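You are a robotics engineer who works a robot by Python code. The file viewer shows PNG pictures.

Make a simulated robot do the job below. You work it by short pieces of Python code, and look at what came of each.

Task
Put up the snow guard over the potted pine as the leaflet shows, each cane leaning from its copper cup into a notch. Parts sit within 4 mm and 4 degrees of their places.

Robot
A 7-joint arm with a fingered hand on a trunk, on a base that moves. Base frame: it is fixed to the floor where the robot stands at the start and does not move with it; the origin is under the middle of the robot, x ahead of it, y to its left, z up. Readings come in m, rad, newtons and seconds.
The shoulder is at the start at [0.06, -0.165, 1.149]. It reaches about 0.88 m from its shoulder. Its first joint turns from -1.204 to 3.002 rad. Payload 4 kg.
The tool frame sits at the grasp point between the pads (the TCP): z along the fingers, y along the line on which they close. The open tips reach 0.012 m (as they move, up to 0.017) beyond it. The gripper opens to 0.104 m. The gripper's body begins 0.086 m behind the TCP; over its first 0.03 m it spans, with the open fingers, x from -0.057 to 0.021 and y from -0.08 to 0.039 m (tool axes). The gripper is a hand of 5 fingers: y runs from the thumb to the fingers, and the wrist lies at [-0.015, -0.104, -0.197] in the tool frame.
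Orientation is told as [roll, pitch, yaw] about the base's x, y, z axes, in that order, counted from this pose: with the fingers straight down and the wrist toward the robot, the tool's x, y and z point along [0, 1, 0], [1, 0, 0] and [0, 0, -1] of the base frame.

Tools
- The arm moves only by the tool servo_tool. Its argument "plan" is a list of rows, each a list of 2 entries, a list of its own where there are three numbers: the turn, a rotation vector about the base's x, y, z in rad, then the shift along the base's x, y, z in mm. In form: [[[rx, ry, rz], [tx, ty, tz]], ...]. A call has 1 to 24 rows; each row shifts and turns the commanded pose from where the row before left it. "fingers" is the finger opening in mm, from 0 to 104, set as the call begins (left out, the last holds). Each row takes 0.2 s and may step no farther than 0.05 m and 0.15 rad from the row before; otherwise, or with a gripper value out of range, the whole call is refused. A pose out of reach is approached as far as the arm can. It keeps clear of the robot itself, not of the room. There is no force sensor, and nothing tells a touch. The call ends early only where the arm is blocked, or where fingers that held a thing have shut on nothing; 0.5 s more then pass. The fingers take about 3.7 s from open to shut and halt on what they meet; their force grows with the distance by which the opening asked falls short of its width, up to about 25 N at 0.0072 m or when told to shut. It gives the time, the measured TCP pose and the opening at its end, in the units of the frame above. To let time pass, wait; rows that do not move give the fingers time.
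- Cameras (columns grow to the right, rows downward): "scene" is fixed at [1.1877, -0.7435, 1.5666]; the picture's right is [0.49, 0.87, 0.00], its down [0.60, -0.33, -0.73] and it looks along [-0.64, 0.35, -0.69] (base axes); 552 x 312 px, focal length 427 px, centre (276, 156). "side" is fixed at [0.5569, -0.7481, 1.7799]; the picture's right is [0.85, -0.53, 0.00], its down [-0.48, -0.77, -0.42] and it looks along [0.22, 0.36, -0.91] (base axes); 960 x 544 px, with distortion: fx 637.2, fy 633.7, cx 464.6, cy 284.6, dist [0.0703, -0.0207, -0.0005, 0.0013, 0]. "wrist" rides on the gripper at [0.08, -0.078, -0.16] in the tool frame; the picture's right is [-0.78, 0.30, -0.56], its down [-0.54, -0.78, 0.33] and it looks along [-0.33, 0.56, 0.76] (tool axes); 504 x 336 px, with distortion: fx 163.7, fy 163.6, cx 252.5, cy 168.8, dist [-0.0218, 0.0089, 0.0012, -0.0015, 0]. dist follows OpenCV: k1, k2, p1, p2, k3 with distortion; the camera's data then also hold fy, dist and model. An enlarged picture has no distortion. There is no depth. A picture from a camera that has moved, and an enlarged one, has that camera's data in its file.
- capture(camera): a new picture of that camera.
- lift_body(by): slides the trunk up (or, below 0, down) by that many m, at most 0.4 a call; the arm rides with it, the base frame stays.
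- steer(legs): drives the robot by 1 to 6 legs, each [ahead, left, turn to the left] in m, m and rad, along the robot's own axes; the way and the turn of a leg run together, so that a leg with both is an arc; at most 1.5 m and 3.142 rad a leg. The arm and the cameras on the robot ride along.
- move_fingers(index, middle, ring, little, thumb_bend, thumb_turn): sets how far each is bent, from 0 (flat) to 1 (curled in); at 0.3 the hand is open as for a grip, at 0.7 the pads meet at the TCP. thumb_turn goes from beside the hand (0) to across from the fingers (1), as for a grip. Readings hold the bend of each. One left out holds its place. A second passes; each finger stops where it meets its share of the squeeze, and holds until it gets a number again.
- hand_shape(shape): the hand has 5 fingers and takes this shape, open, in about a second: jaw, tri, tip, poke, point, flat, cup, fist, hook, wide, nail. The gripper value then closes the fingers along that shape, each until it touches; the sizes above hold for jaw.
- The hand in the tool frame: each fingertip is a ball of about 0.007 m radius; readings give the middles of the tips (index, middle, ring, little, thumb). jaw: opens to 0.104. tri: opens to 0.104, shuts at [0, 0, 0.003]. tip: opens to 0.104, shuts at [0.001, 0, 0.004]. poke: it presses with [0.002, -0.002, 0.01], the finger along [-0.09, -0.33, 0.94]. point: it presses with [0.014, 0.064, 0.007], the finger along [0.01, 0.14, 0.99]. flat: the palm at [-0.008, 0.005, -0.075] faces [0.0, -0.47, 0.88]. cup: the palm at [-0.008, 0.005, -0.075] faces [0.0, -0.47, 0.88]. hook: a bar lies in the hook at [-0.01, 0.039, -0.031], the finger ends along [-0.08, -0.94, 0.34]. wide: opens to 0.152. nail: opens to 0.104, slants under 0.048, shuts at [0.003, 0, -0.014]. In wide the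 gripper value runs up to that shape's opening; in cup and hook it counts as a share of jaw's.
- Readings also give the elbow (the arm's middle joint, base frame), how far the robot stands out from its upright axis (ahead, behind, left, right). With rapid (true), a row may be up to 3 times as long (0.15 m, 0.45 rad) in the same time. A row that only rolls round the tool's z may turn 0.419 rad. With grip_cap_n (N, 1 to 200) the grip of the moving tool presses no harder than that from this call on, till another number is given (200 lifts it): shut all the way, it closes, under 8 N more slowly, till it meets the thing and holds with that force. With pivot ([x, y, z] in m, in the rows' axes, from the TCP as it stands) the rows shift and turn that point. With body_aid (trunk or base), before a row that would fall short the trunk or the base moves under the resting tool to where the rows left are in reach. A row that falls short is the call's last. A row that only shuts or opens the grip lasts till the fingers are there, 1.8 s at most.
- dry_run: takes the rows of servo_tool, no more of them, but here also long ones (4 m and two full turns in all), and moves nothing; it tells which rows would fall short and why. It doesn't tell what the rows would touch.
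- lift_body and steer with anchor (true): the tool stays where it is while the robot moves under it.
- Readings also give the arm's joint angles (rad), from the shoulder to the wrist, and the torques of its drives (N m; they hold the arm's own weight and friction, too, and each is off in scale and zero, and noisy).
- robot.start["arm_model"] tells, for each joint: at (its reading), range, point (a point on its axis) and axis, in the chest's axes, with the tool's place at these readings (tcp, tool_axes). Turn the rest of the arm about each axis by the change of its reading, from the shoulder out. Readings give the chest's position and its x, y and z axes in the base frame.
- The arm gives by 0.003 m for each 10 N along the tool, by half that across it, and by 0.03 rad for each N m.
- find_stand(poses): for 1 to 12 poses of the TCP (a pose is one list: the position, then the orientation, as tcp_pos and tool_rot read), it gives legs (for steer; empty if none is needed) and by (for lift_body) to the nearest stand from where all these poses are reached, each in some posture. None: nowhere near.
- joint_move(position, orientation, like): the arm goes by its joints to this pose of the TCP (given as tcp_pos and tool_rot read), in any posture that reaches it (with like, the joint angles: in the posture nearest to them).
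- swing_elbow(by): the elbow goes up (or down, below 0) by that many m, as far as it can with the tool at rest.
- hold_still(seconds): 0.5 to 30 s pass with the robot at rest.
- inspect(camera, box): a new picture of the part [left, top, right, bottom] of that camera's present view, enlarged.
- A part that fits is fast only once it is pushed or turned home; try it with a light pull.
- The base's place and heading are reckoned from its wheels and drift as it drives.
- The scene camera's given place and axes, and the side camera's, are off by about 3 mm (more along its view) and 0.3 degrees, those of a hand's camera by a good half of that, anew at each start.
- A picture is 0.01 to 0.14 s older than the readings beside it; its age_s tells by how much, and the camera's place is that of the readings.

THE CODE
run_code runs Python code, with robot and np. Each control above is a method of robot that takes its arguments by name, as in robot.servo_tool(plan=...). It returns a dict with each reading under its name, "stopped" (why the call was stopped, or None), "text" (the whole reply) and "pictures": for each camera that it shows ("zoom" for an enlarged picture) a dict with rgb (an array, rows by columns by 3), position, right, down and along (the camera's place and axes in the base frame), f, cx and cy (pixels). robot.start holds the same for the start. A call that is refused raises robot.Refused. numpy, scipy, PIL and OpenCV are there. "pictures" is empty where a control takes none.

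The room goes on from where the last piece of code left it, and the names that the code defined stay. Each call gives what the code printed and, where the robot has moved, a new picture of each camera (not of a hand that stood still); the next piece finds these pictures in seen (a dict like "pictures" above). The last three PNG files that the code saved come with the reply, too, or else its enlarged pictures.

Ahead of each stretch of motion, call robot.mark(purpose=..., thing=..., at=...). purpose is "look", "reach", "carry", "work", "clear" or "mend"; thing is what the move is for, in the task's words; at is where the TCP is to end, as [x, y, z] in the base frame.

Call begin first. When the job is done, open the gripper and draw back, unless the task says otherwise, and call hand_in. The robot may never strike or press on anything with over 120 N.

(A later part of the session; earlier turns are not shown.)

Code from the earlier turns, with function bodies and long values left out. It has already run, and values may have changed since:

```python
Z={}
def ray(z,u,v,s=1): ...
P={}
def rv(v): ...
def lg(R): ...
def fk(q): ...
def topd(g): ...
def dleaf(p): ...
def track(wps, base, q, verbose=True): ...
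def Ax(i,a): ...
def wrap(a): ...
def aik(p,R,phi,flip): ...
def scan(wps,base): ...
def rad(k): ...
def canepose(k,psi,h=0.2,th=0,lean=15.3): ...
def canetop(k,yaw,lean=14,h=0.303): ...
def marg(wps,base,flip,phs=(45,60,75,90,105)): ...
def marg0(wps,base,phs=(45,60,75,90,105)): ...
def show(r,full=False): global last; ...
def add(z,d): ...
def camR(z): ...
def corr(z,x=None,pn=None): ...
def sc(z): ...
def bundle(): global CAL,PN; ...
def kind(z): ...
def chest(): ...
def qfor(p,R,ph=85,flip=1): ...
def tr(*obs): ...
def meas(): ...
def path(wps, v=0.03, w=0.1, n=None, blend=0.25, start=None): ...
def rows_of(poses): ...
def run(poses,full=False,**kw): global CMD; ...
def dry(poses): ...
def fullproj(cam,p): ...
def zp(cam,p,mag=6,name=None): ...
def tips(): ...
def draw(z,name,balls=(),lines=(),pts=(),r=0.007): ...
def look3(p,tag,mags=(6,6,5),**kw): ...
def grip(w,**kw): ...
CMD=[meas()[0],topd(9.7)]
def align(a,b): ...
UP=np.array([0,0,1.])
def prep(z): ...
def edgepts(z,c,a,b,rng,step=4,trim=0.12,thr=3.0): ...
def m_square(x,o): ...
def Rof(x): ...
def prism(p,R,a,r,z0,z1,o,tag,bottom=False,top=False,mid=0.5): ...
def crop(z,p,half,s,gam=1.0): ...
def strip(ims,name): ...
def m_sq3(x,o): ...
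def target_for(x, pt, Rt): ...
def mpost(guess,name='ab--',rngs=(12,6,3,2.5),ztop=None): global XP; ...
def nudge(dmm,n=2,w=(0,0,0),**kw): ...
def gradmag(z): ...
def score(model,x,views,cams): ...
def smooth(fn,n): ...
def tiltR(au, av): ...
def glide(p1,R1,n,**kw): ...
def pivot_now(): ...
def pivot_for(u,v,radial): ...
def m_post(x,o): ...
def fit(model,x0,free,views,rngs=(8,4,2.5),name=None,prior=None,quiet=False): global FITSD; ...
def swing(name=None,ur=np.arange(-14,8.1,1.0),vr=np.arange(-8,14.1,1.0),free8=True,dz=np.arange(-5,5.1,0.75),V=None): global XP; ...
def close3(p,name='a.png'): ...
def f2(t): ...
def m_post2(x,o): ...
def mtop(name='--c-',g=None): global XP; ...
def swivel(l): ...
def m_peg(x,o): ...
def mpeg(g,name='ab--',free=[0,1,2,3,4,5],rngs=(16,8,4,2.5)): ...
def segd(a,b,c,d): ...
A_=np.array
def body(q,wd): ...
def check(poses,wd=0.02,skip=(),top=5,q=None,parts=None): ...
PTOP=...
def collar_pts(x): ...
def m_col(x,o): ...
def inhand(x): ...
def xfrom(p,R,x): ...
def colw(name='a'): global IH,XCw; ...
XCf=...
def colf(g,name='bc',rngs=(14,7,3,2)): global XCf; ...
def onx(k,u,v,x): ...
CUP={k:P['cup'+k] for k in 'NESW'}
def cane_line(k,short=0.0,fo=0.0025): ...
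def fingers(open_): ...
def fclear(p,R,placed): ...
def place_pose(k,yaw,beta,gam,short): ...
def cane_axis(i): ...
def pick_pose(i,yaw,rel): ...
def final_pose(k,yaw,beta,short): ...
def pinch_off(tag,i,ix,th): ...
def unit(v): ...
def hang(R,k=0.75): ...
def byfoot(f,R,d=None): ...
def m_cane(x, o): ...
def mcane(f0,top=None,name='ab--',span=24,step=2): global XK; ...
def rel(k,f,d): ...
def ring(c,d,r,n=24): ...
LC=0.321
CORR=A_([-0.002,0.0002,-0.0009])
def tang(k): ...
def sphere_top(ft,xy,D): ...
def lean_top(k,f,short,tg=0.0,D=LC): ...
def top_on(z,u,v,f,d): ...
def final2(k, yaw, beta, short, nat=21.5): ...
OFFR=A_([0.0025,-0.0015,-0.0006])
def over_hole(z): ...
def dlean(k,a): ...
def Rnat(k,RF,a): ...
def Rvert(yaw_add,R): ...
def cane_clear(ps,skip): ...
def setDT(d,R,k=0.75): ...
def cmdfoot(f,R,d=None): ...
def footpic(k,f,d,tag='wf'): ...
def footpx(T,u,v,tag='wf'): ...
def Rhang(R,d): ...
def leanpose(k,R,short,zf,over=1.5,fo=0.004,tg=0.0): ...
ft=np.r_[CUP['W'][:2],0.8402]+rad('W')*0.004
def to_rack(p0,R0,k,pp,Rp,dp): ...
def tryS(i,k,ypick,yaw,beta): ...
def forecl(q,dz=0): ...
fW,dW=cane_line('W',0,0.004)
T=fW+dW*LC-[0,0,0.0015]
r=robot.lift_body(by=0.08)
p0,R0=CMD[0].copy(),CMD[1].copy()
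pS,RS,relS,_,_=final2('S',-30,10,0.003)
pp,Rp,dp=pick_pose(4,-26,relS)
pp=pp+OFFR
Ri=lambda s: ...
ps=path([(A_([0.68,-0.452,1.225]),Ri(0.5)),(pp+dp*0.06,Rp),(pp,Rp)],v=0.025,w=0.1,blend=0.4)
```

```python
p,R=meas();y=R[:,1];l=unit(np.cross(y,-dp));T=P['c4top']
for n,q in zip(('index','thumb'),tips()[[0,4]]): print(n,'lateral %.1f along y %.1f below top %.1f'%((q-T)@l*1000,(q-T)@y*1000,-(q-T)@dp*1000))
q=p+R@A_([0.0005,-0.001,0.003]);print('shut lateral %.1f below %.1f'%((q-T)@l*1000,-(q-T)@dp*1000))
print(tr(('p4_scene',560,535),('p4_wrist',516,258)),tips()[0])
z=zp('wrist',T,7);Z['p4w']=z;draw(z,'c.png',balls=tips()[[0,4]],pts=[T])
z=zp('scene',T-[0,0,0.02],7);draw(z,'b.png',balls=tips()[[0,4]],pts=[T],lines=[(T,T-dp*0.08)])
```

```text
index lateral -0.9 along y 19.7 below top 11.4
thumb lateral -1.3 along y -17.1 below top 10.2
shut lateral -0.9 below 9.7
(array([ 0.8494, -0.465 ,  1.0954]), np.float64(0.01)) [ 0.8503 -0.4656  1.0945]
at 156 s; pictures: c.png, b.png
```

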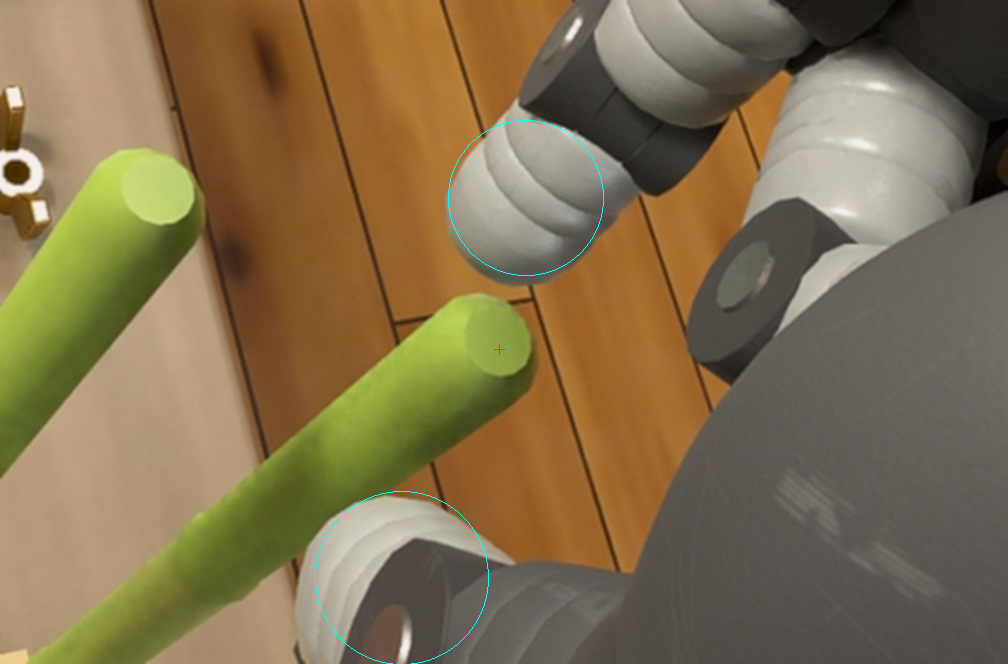

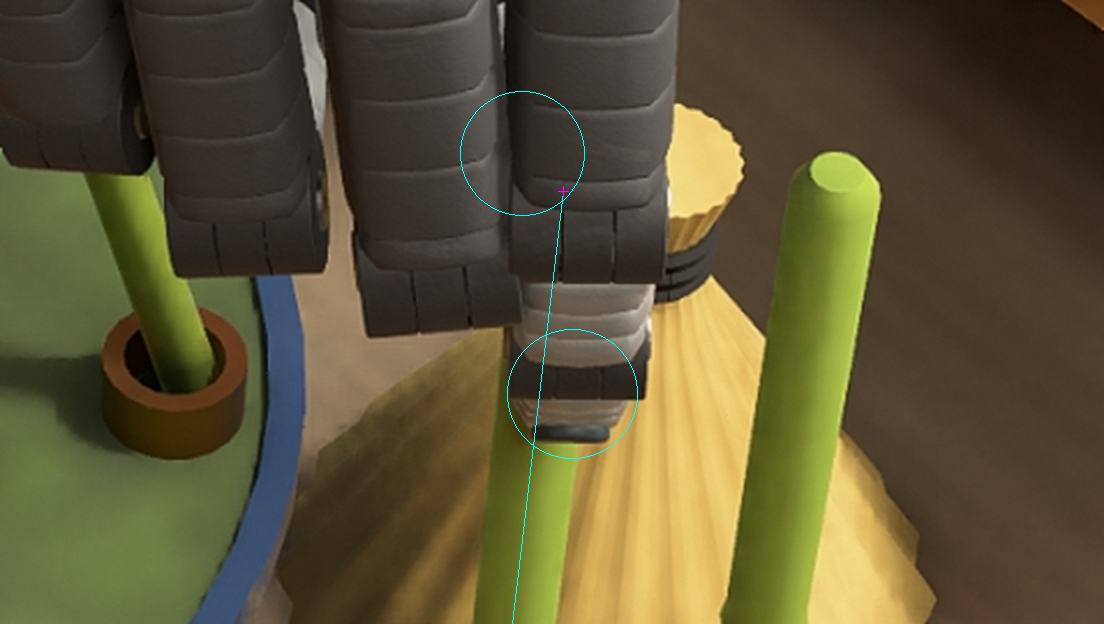

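```python
p1=CMD[0]+l*0.0008+dp*0.0003
robot.mark(purpose='reach',thing='cane',at=list(map(float,p1)))
run([(p1,CMD[1])]*5,1,fingers=0,grip_cap_n=4.5)
z=zp('wrist',T,5);Z['p4w']=z;draw(z,'c.png',balls=tips()[[0,4]],pts=[T])
z=zp('scene',T-[0,0,0.02],7);draw(z,'b.png',balls=tips()[[0,4]],pts=[T],lines=[(T,T-dp*0.08)])
```

```text
stopped None t 158.2 tcp [0.834, -0.4579, 1.0985] rot [0.187, -0.048, -0.452] w 0.0023
  q [1.765, 0.935, -1.705, 1.246, 1.269, -1.018, 0.92] tau [15.77, 0.88, 5.65, -0.65, -0.36, 0.65, -0.01] elb [0.3943, -0.5266, 1.2672]
  tips [[0.0006, 0.008, 0.0053], [-0.0086, -0.0032, -0.0564], [-0.0249, -0.0053, -0.0619], [-0.0378, -0.0068, -0.0691], [-0.0006, -0.0132, 0.0027]] bend [0.66, 0.99, 1.0, 1.0, 0.67, 1.0] base [0.1196, -0.0983, -0.002] chest [0.1244, -0.1033, 1.2278] [[1.0, -0.0018, -0.0028], [0.0018, 1.0, 0.0034], [0.0028, -0.0034, 1.0]]
  rows 5 err mm [-1.   0.1 -0.5] mrad [-1.4 -2.9  1.5]
at 158 s; pictures: scene, wrist, side, c.png, b.png
```

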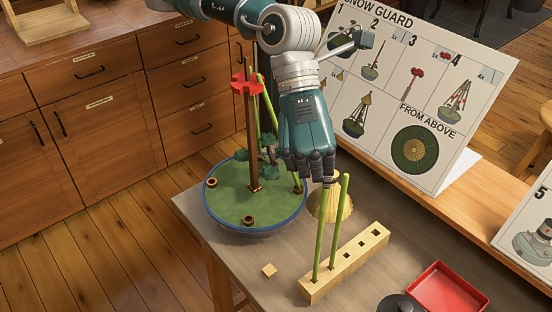

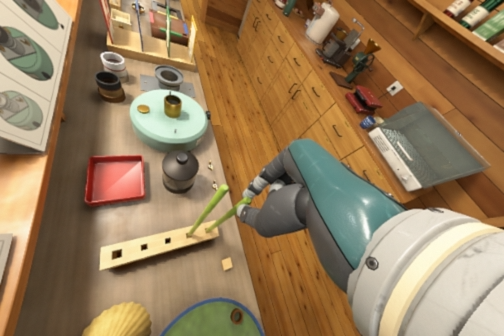

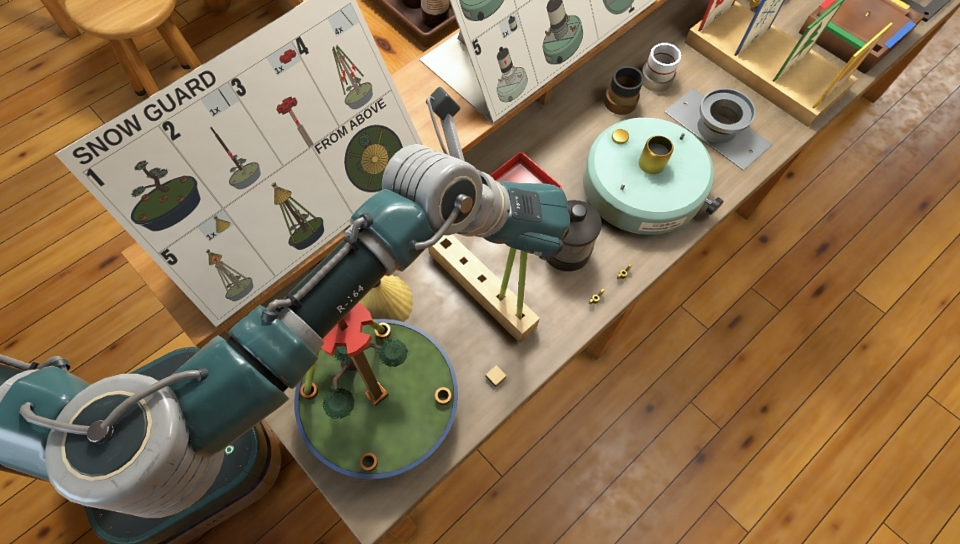

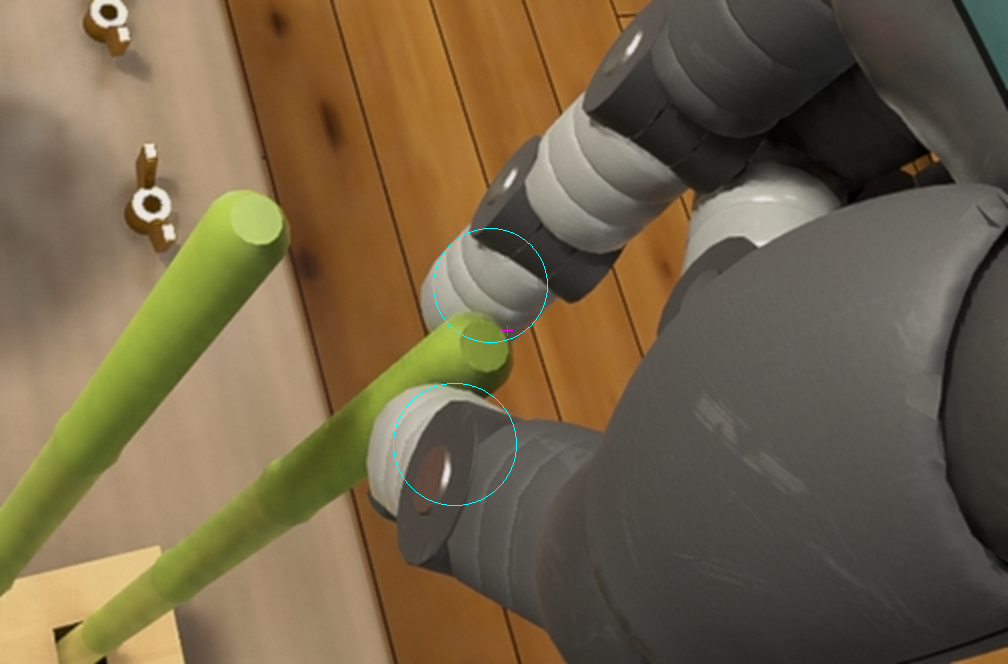

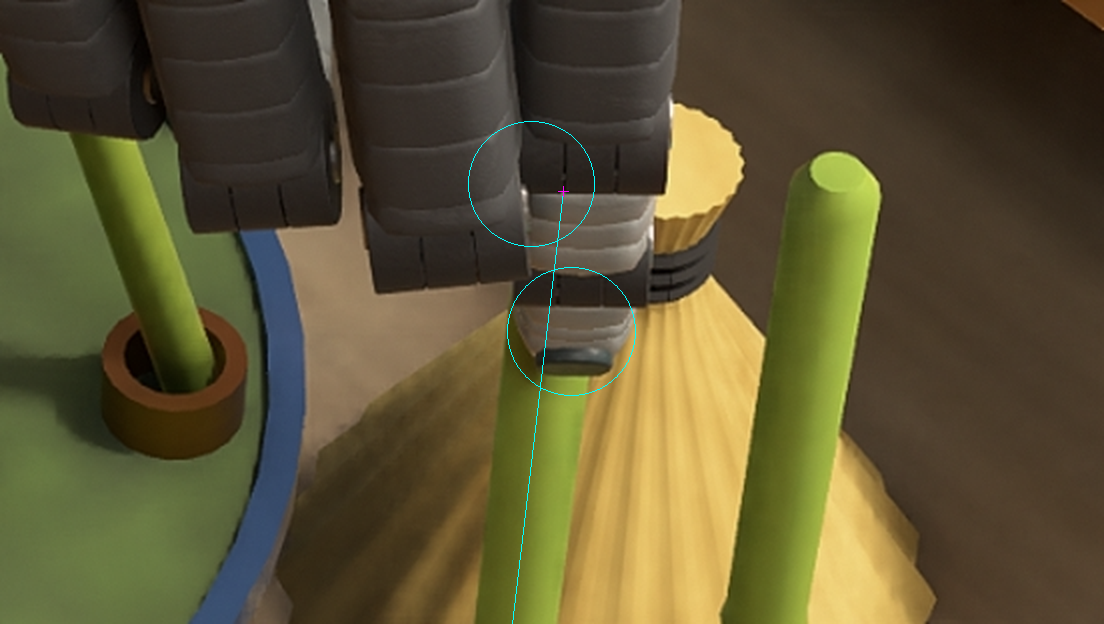

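```python
p,R=meas()
o,r_=ray(corr(Z['p4w']),484,345+6,2);T=o+r_*(1.105-o[2])/r_[2];print(T,T-P['c4top'])
hole=P['c4b'].copy();d=unit(T-hole);TOPT=R.T@(T-p);DT=R.T@d;print(TOPT,DT)
Rup=align(CMD[1]@DT,UP)@CMD[1];e0=CMD[0]-p
w=over_hole(0.810)
robot.mark(purpose='carry',thing='cane',at=list(map(float,w[0])))
run(path([w],n=4),1)
p,R=meas()
look3(p+R@TOPT,'p4c',mags=(0,5,5),balls=tips()[[0,4]],pts=[p+R@TOPT])
```

```text
[ 0.8301 -0.4527  1.105 ] [-0.0024  0.0032  0.    ]
[ 0.0042 -0.0054 -0.0061] [ 0.2046 -0.0094 -0.9788]
stopped None t 159.4 tcp [0.8469, -0.4688, 1.1252] rot [0.202, 0.001, -0.452] w 0.0023
  q [1.782, 0.873, -1.66, 1.075, 1.381, -1.08, 0.771] tau [16.87, 0.12, 5.76, -0.58, -0.27, 0.9, -0.01] elb [0.4121, -0.5157, 1.2782]
  tips [[0.0006, 0.008, 0.0053], [-0.0086, -0.0032, -0.0564], [-0.025, -0.0063, -0.0638], [-0.0374, -0.0064, -0.069], [-0.0006, -0.0132, 0.0027]] bend [0.66, 0.99, 1.0, 1.0, 0.67, 1.0] base [0.1196, -0.0983, -0.002] chest [0.1248, -0.1034, 1.2278] [[1.0, -0.0018, -0.0031], [0.0018, 1.0, 0.0035], [0.0031, -0.0035, 1.0]]
  rows 4 err mm [-0.   0.8  0.6] mrad [-7.3 -5.8  1.9]
at 159 s; pictures: scene, wrist, side, b.png, c.png
```

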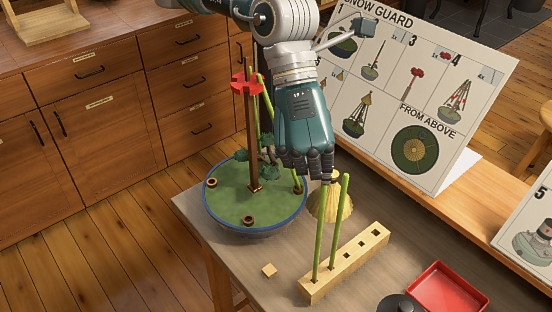

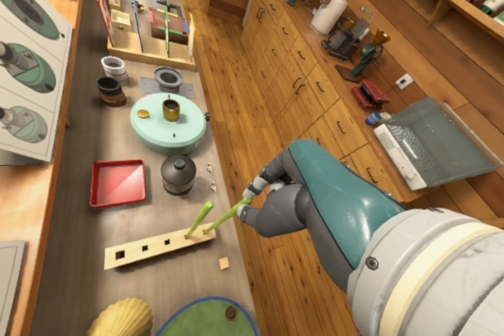

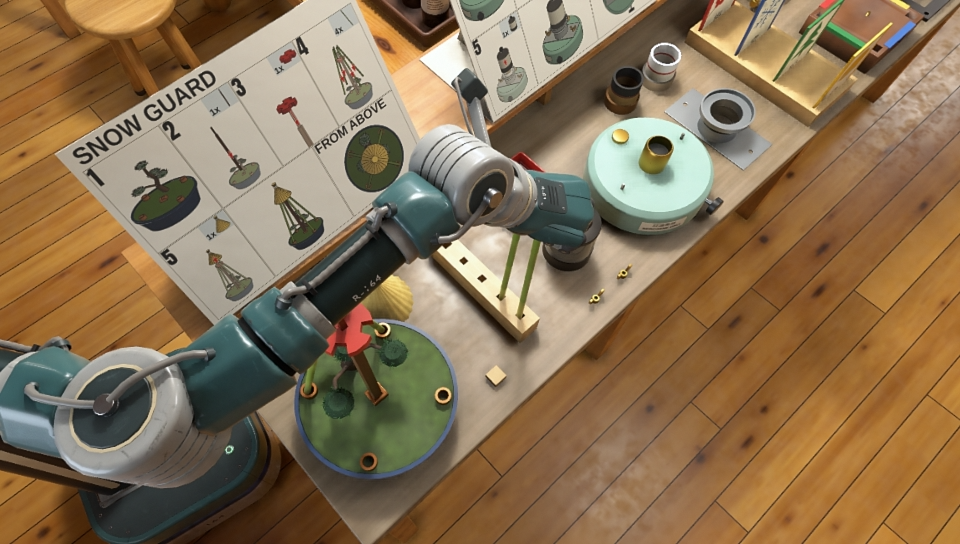

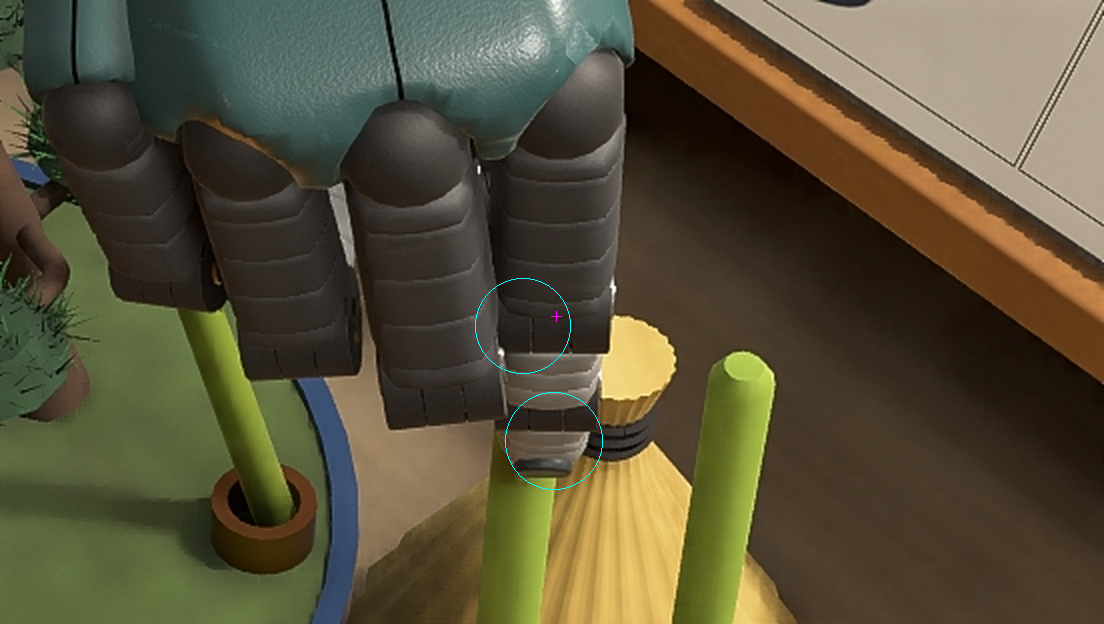

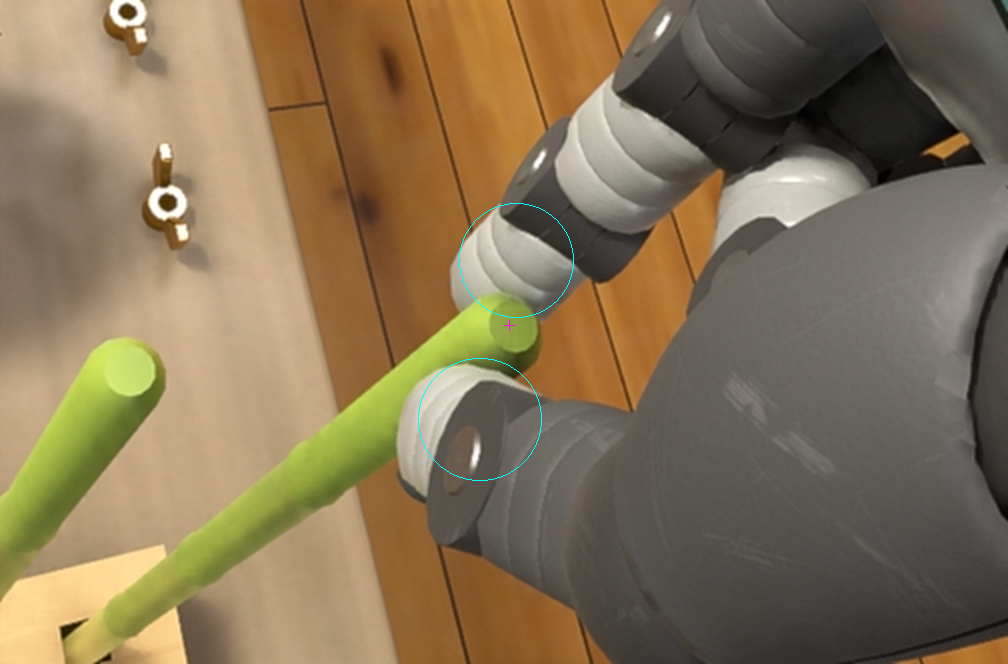

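```python
w0=over_hole(0.862)
TOPT=A_([0.0027,-0.0035,-0.006])
Rin=Rnat('S',RS,13)
fin=np.r_[CUP['S'][:2],0.8526+0.011]+rad('S')*0.0005
pin=byfoot(fin-CORR*0.7,Rin)
wps=[w0,byfoot([0.77,-0.515,0.888],Rup),byfoot([0.62,-0.572,0.89],Rnat('S',RS,3)),byfoot(fin+[0.012,-0.012,0.014],Rnat('S',RS,10)),pin]
ps=path(wps,n=22,blend=0.4);cane_clear(ps,('c4',));check(ps,skip=('c4',));t=dry(ps)
if 'every row' in t:
    robot.mark(purpose='carry',thing='cane',at=list(map(float,pin[0])))
    run(ps,1)
    f,d,V=mcane(fin,name='ab-c');rel('S',f,d);print(d,hang(meas()[1]))
```

```text
[((0.016, 21), 'collar'), ((0.029, 0), 'c3'), ((0.031, 21), 'post'), ((0.042, 21), 'c2'), ((0.046, 21), 'tree4'), ((0.058, 21), 'c1')]
rows 22 margin (0.06, 6, 21) q end [ 2.1   1.43 -1.64  1.88  1.44 -1.94  1.9 ] elbow [ 0.243 -0.598  1.261]
[((0.022, 21), ('index', 'collar')), ((0.024, 21), ('thumb', 'collar')), ((0.027, 0), ('thumb', 'c3')), ((0.027, 21), ('index', 'post')), ((0.03, 21), ('thumb', 'post'))]
22 every row is in reach
stopped None t 164.2 tcp [0.5591, -0.5028, 1.1746] rot [-0.023, 0.02, -0.527] w 0.0023
  q [2.012, 1.524, -1.536, 2.065, 1.258, -1.672, 0.963] tau [5.93, -3.01, 5.4, -0.99, -0.52, 0.6, 0.08] elb [0.2131, -0.604, 1.2444]
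  tips [[0.0006, 0.008, 0.0053], [-0.0086, -0.0032, -0.0564], [-0.025, -0.0063, -0.0638], [-0.0374, -0.0064, -0.069], [-0.0006, -0.0132, 0.0027]] bend [0.66, 0.99, 1.0, 1.0, 0.67, 1.0] base [0.1196, -0.0983, -0.002] chest [0.1221, -0.1044, 1.2297] [[1.0, -0.0018, -0.0013], [0.0018, 1.0, 0.0039], [0.0013, -0.0039, 1.0]]
  rows 22 err mm [-0.4  0.3  0.1] mrad [-6.4 -5.4 -0.3]
  fit n 553 med 0.54 inl 0.65
top vs reading [-0.5  0.5 -0.1]
S foot radial 8.9 tang -12.3 over soil 25.2 | lean 11.46 side 2.19 | at collar: short 28.3 tang -0.5
[0.1446 0.1415 0.9793] [0.0926 0.1441 0.9852]
at 164 s; pictures: scene, wrist, side, a.png, b.png, c.png
```

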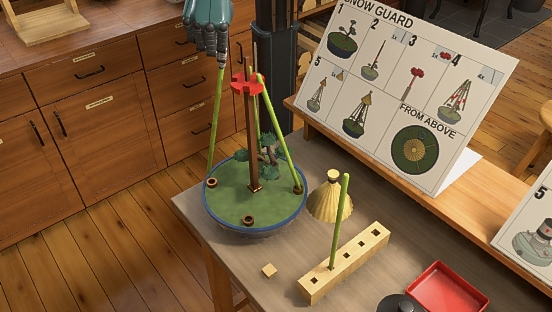

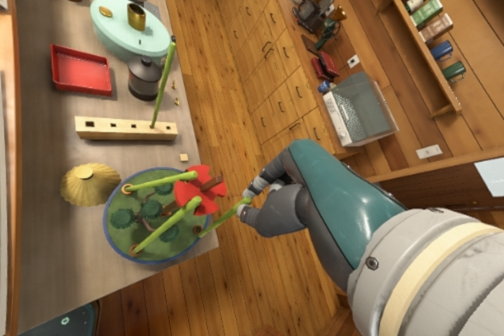

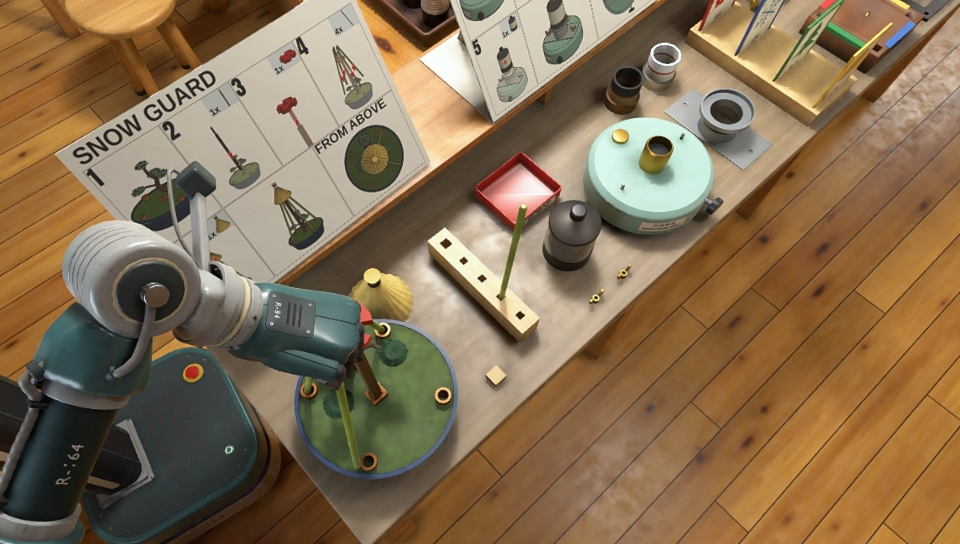

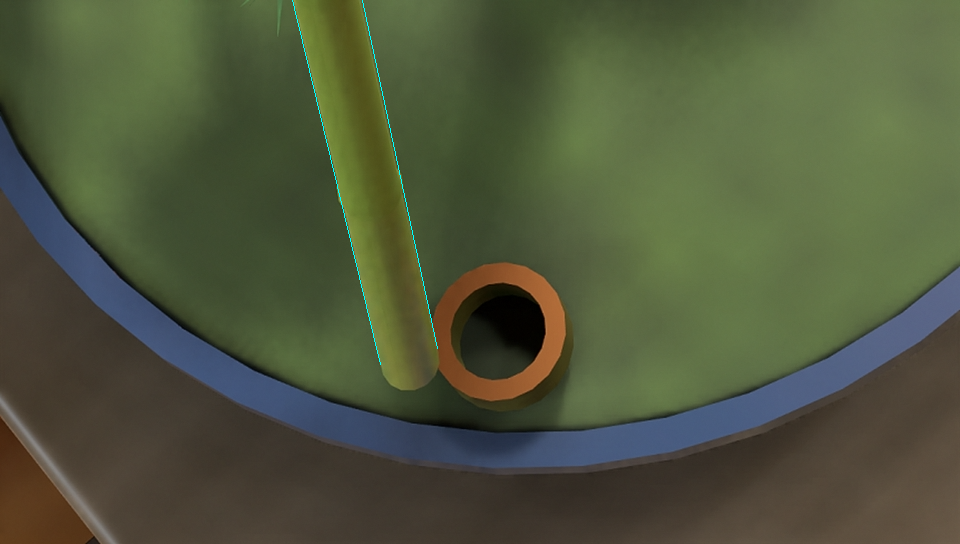

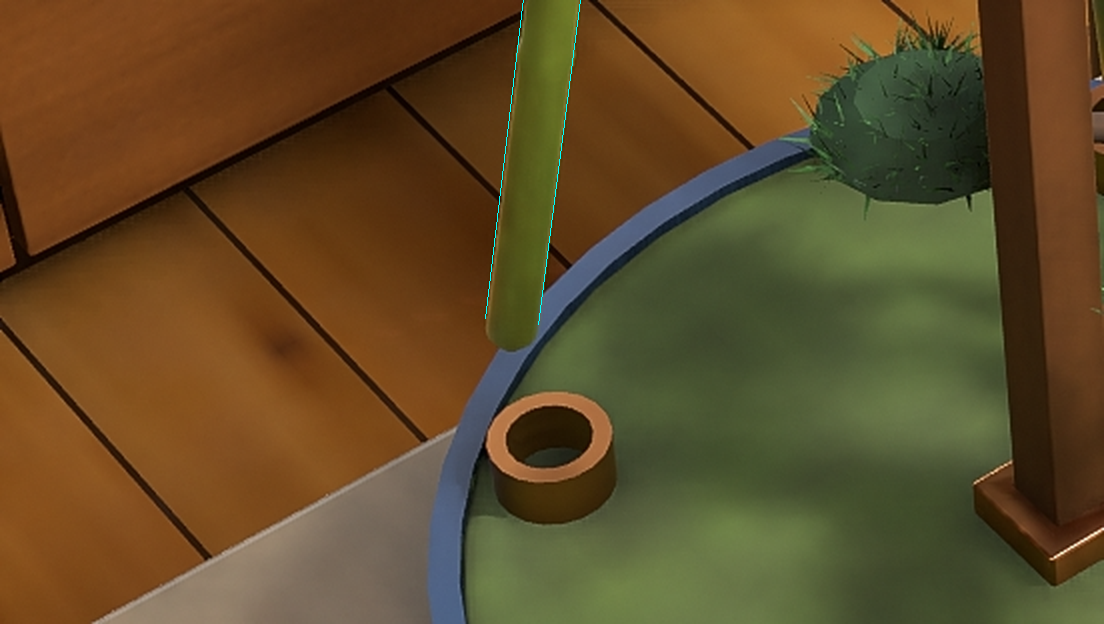

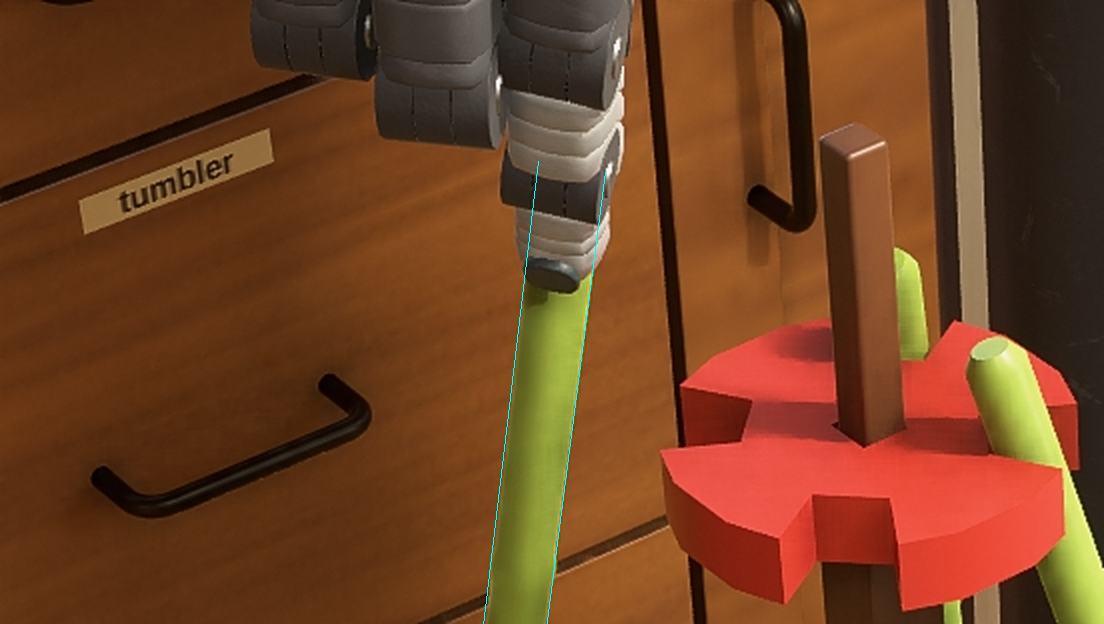

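```python
Z['fa'],Z['fb']=V[0],V[1]
c,e=tr(('fa',410,361),('fb',512,324));print(c-d*0.005,f,e)
T=f+d*LC
V2=colf(XCf,name='--');COLC=XCf[:3].copy()
KH=0.9
def hang(R,k=None): return unit(UP+(k or KH)*(R@DT-UP))
_setDT=setDT
def setDT(d,R): return _setDT(d,R,KH)
DT=setDT(d,CMD[1]);TC=CMD[1].T@(T-CMD[0]);print(DT,TC)
w=leanpose('S',CMD[1],0.026,0.8526+0.004,0,0.0003);print(w[0]-CMD[0],lg(w[1]@CMD[1].T))
robot.mark(purpose='carry',thing='cane',at=list(map(float,w[0])))
glide(w[0],w[1],4)
f,d,V=mcane(np.r_[CUP['S'][:2],0.8566],top=CMD[0]+CMD[1]@TC,span=8,name='ab-c');rel('S',f,d);print(d,hang(CMD[1]))
```

```text
[ 0.5105 -0.5438  0.8653] [ 0.5107 -0.5435  0.8662] 0.54
  fit n 314 med 0.3 inl 0.83
off peg top [ -2.55  -3.16 -48.87] [ 0.48 -0.45 10.32]
[ 0.1965  0.0325 -0.98  ] [ 0.003  -0.0047 -0.0059]
[-0.0018 -0.001  -0.0072] [ 0.0051 -0.0593  0.0087]
stopped None t 165.2 tcp [0.5554, -0.5029, 1.1675] rot [0.012, -0.023, -0.517] w 0.0023
  q [1.998, 1.581, -1.538, 2.114, 1.236, -1.604, 0.972] tau [5.37, -2.23, 5.47, -0.91, -0.67, 0.67, 0.07] elb [0.1938, -0.6028, 1.2374]
  rows 4 err mm [-2.3  1.2  0.2] mrad [-2.6 -0.8  0.8]
  fit n 401 med 1.1 inl 0.32
top vs reading [-3.   1.5 -1.8]
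S foot radial 10.7 tang -0.4 over soil 16.7 | lean 11.47 side -0.42 | at collar: short 26.8 tang -1.4
[0.1072 0.1677 0.98  ] [0.0909 0.138  0.9863]
at 165 s; pictures: scene, wrist, side, a.png, b.png, c.png
```

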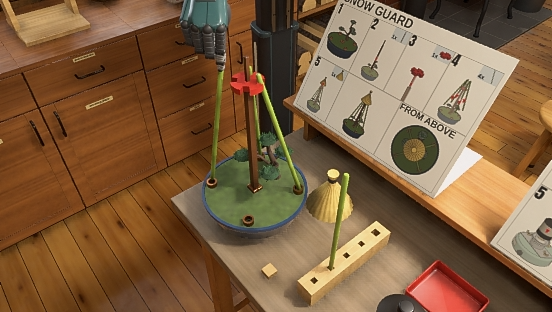

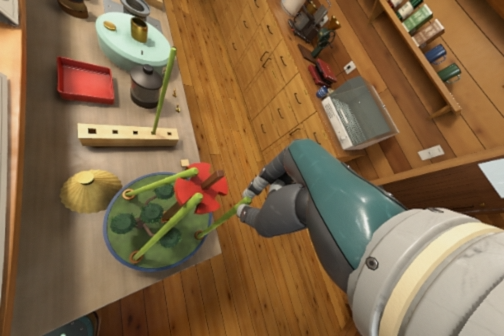

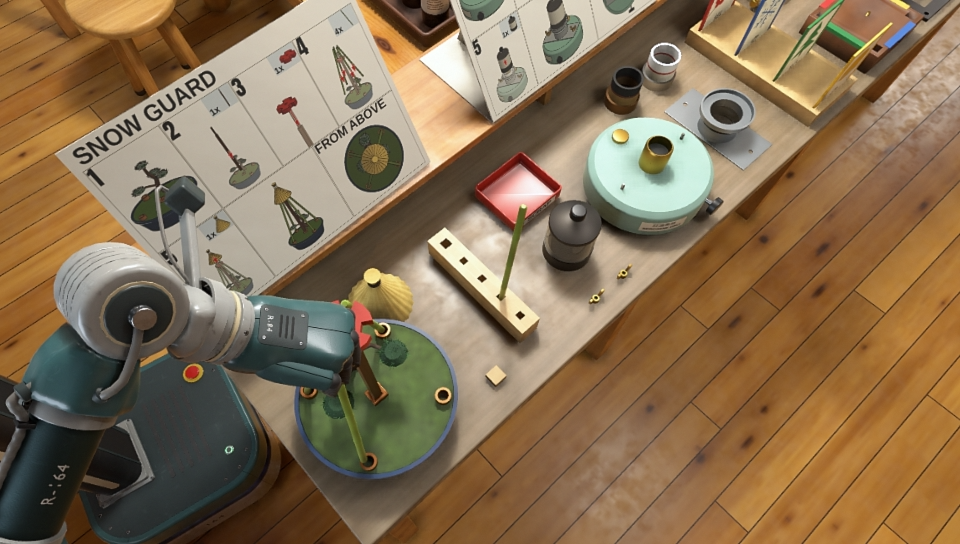

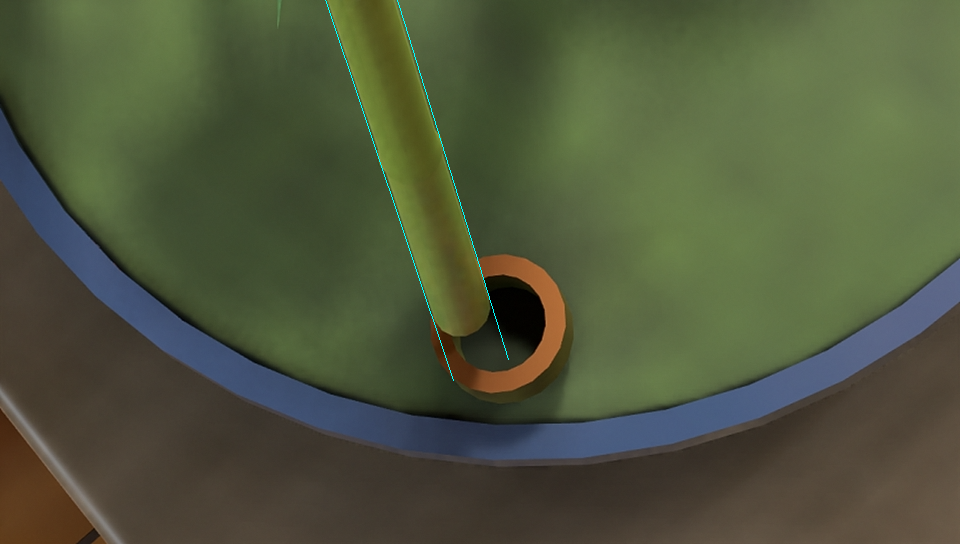

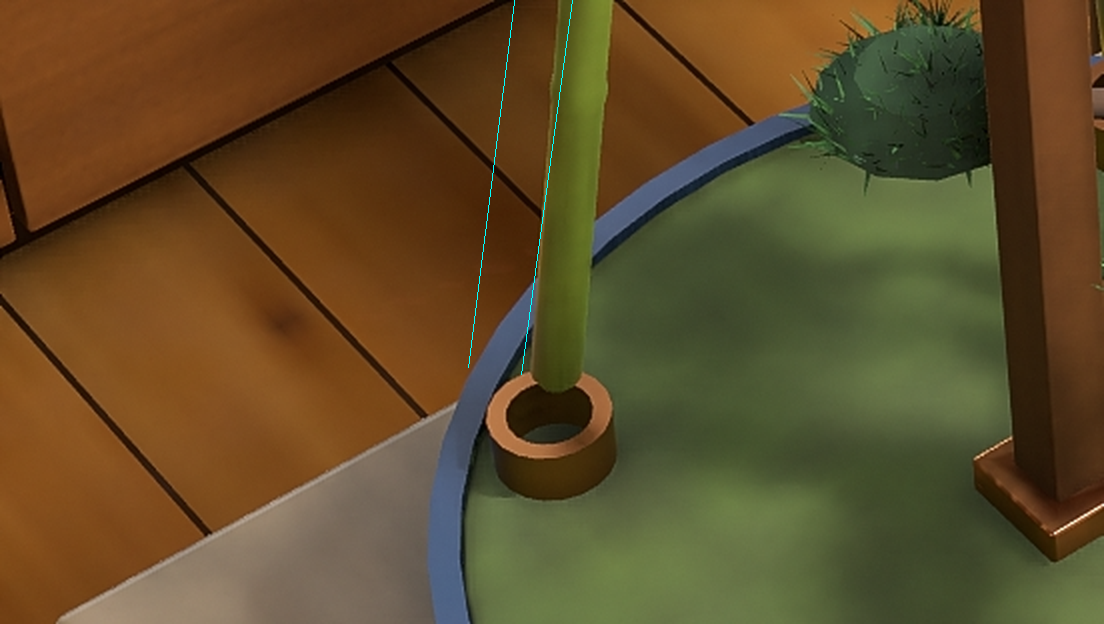

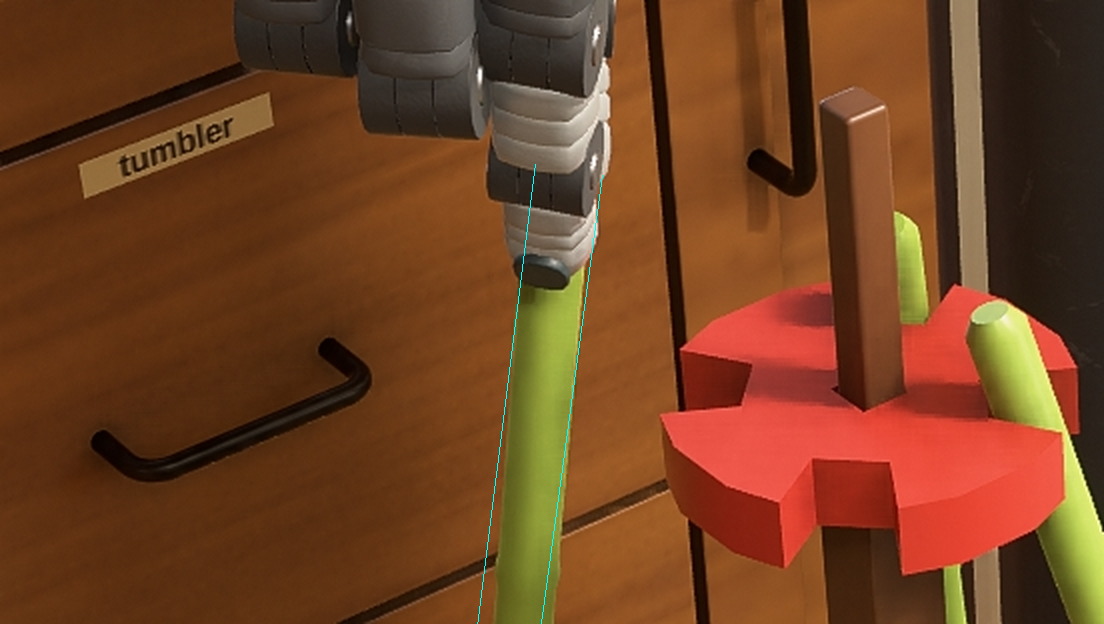

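```python
def refit(V,a,b,top,name='----'):
    Z['fa'],Z['fb']=V[0],V[1];c,e=tr(('fa',*a),('fb',*b));d=unit(top-c);f=c-d*0.005
    g=np.r_[f,lg(align(UP,d))[:2],0,LC]
    X=fit(m_cane,g,[0,1,3,4],V,rngs=(6,4,2.5),name=name,prior=np.r_[[0.0005]*3,0.005,0.005,1,1])
    d=rv([X[3],X[4],0])@UP;print('tri err',e,'top vs expected',((X[:3]+d*LC-top)*1000).round(1));return X[:3].copy(),d
f,d=refit(V,(460,307),(557,365),CMD[0]+CMD[1]@TC,'-b-c');rel('S',f,d);print(d,hang(CMD[1]))
z=zp('wrist',COLC+rad('S')*0.02,4);draw(z,'a.png',pts=[COLC,PTOP,f+d*LC])
```

```text
fit n 539 med 0.54 inl 0.66
tri err 0.3 top vs expected [-1.5 -0.5 -1.1]
S foot radial -0.1 tang -5.4 over soil 14.2 | lean 9.21 side 0.58 | at collar: short 26.8 tang -1.5
[0.0994 0.1259 0.9871] [0.0909 0.138  0.9863]
at 165 s; pictures: b.png, c.png, a.png
```

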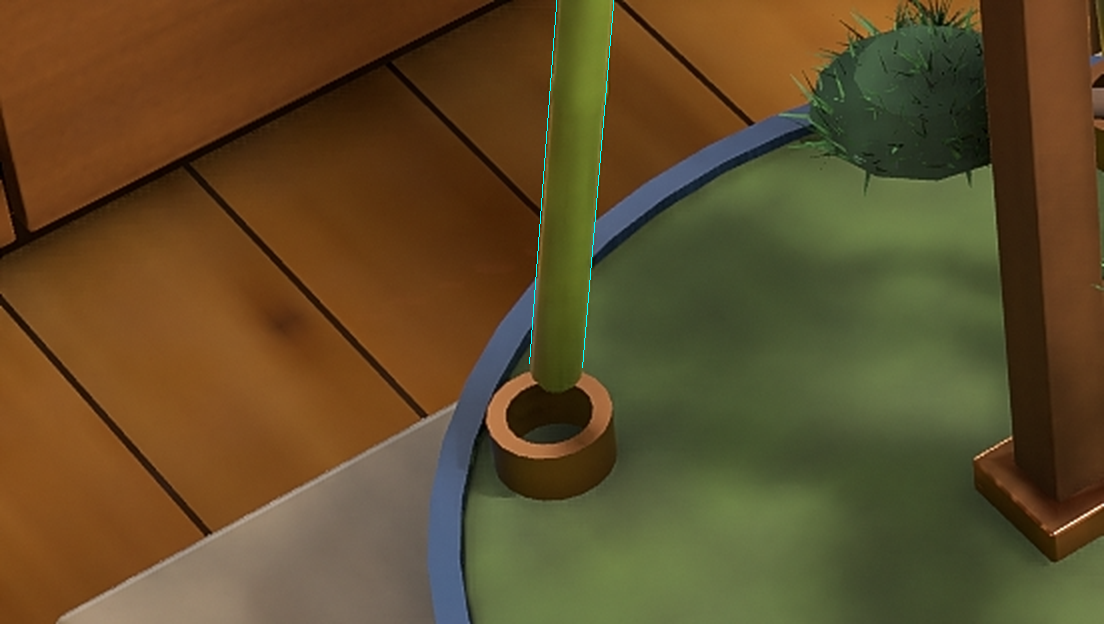

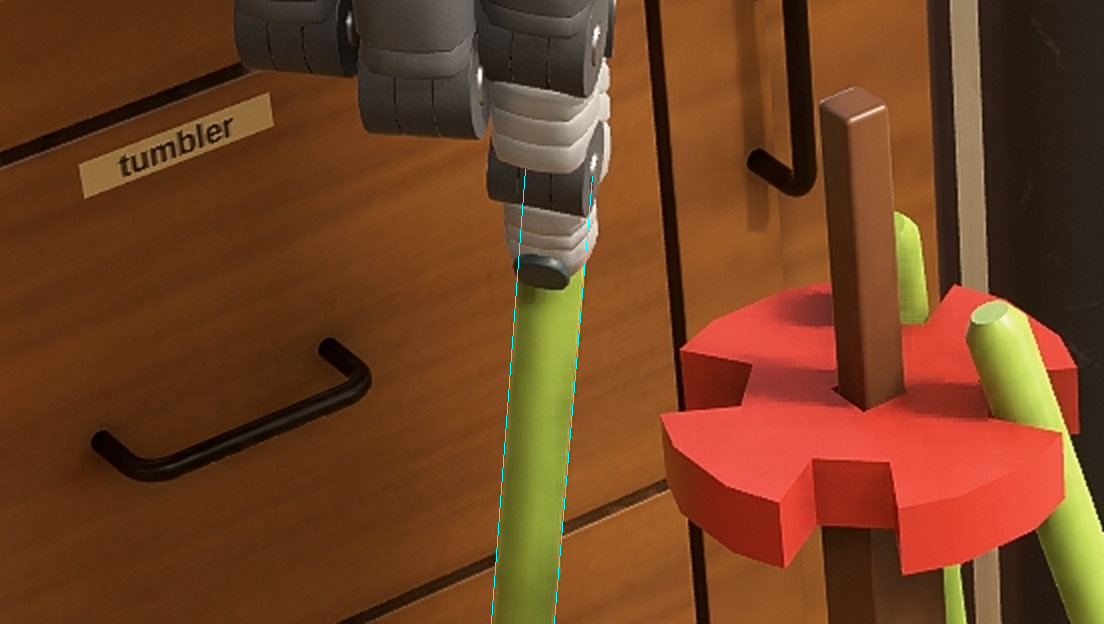

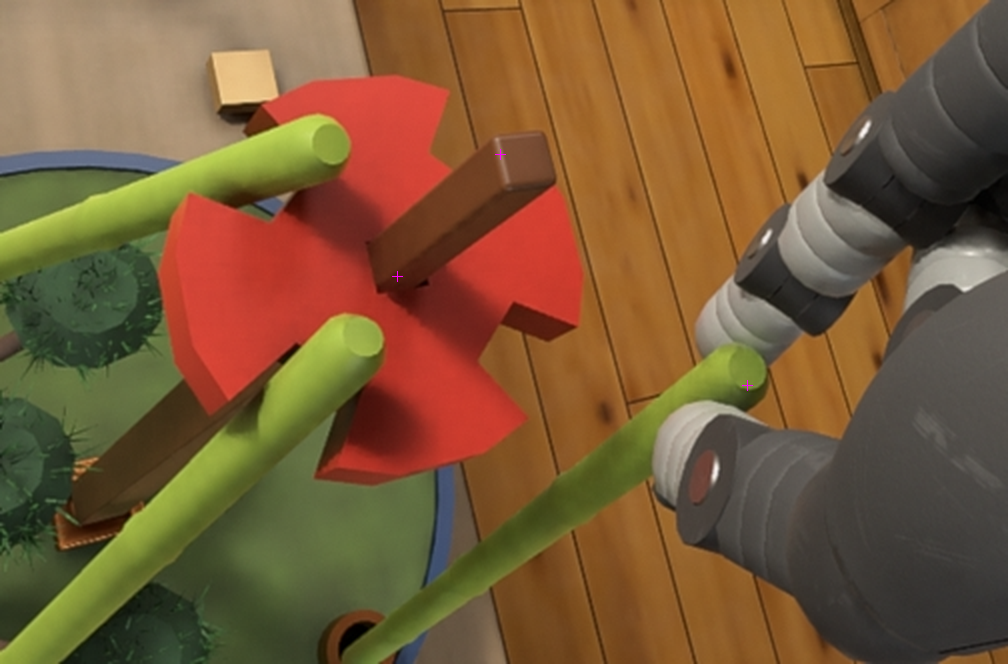

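```python
T=f+d*LC;KH=0.85
DT=setDT(d,CMD[1]);TC=0.3*TC+0.7*(CMD[1].T@(T-CMD[0]))
R=CMD[1]
wps=[leanpose('S',R,0.026,0.855,0,0.0003),leanpose('S',R,0.025,0.847,0,0.001),leanpose('S',R,0.019,0.8435,1.0),leanpose('S',R,0.009,0.843,1.5)]
for w in wps: print(w[0],lg(w[1]@R.T),round(fclear(w[0]+[-0.002,0,0.0],w[1],['N','W']),4))
ps=[wps[0],wps[0],wps[0]]+path(wps[1:],start=wps[0],n=9)
for j,s in ((0,0.45),(1,0.85)): ps[j]=(CMD[0]+s*(wps[0][0]-CMD[0]),rv(s*lg(wps[0][1]@R.T))@R)
t=dry(ps)
if 'every row' in t:
    robot.mark(purpose='carry',thing='cane',at=list(map(float,ps[-1][0])))
    run(ps,1)
    ft=np.r_[CUP['S'][:2],0.843]+rad('S')*0.004
    f,d,V=mcane(ft,top=CMD[0]+CMD[1]@TC,span=2,name='a--c');rel('S',f,d)
    z=zp('wrist',COLC+rad('S')*0.02,4);draw(z,'b.png',pts=[COLC,f+d*LC])
```

```text
[ 0.5586 -0.5041  1.1667] [-0.0132 -0.0103  0.0031] 0.0337
[ 0.5585 -0.5044  1.1586] [-0.0143 -0.0093  0.0031] 0.034
[ 0.5617 -0.4997  1.1536] [-0.0578  0.0211  0.0037] 0.0286
[ 0.5674 -0.4915  1.151 ] [-0.0972  0.0486  0.0042] 0.0188
12 every row is in reach
stopped None t 167.9 tcp [0.5669, -0.49, 1.1493] rot [-0.095, -0.028, -0.506] w 0.0023
  q [1.95, 1.504, -1.562, 2.14, 1.152, -1.646, 1.016] tau [6.22, -1.97, 5.32, -0.78, -0.78, 0.44, 0.05] elb [0.2189, -0.6042, 1.2454]
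  tips [[0.0006, 0.008, 0.0053], [-0.0086, -0.0032, -0.0564], [-0.025, -0.0063, -0.0638], [-0.0374, -0.0064, -0.069], [-0.0006, -0.0132, 0.0027]] bend [0.66, 0.99, 1.0, 1.0, 0.67, 1.0] base [0.1196, -0.0983, -0.002] chest [0.1222, -0.1044, 1.2297] [[1.0, -0.0018, -0.0014], [0.0018, 1.0, 0.0038], [0.0014, -0.0038, 1.0]]
  rows 12 err mm [-0.5  1.5 -1.7] mrad [-1.  -1.1  5. ]
  fit n 574 med 0.71 inl 0.54
top vs reading [-2.6  1.1 -0.7]
S foot radial 4.6 tang 1.4 over soil 2.4 | lean 13.19 side -0.62 | at collar: short 8.7 tang -0.8
at 168 s; pictures: scene, wrist, side, a.png, c.png, b.png
```

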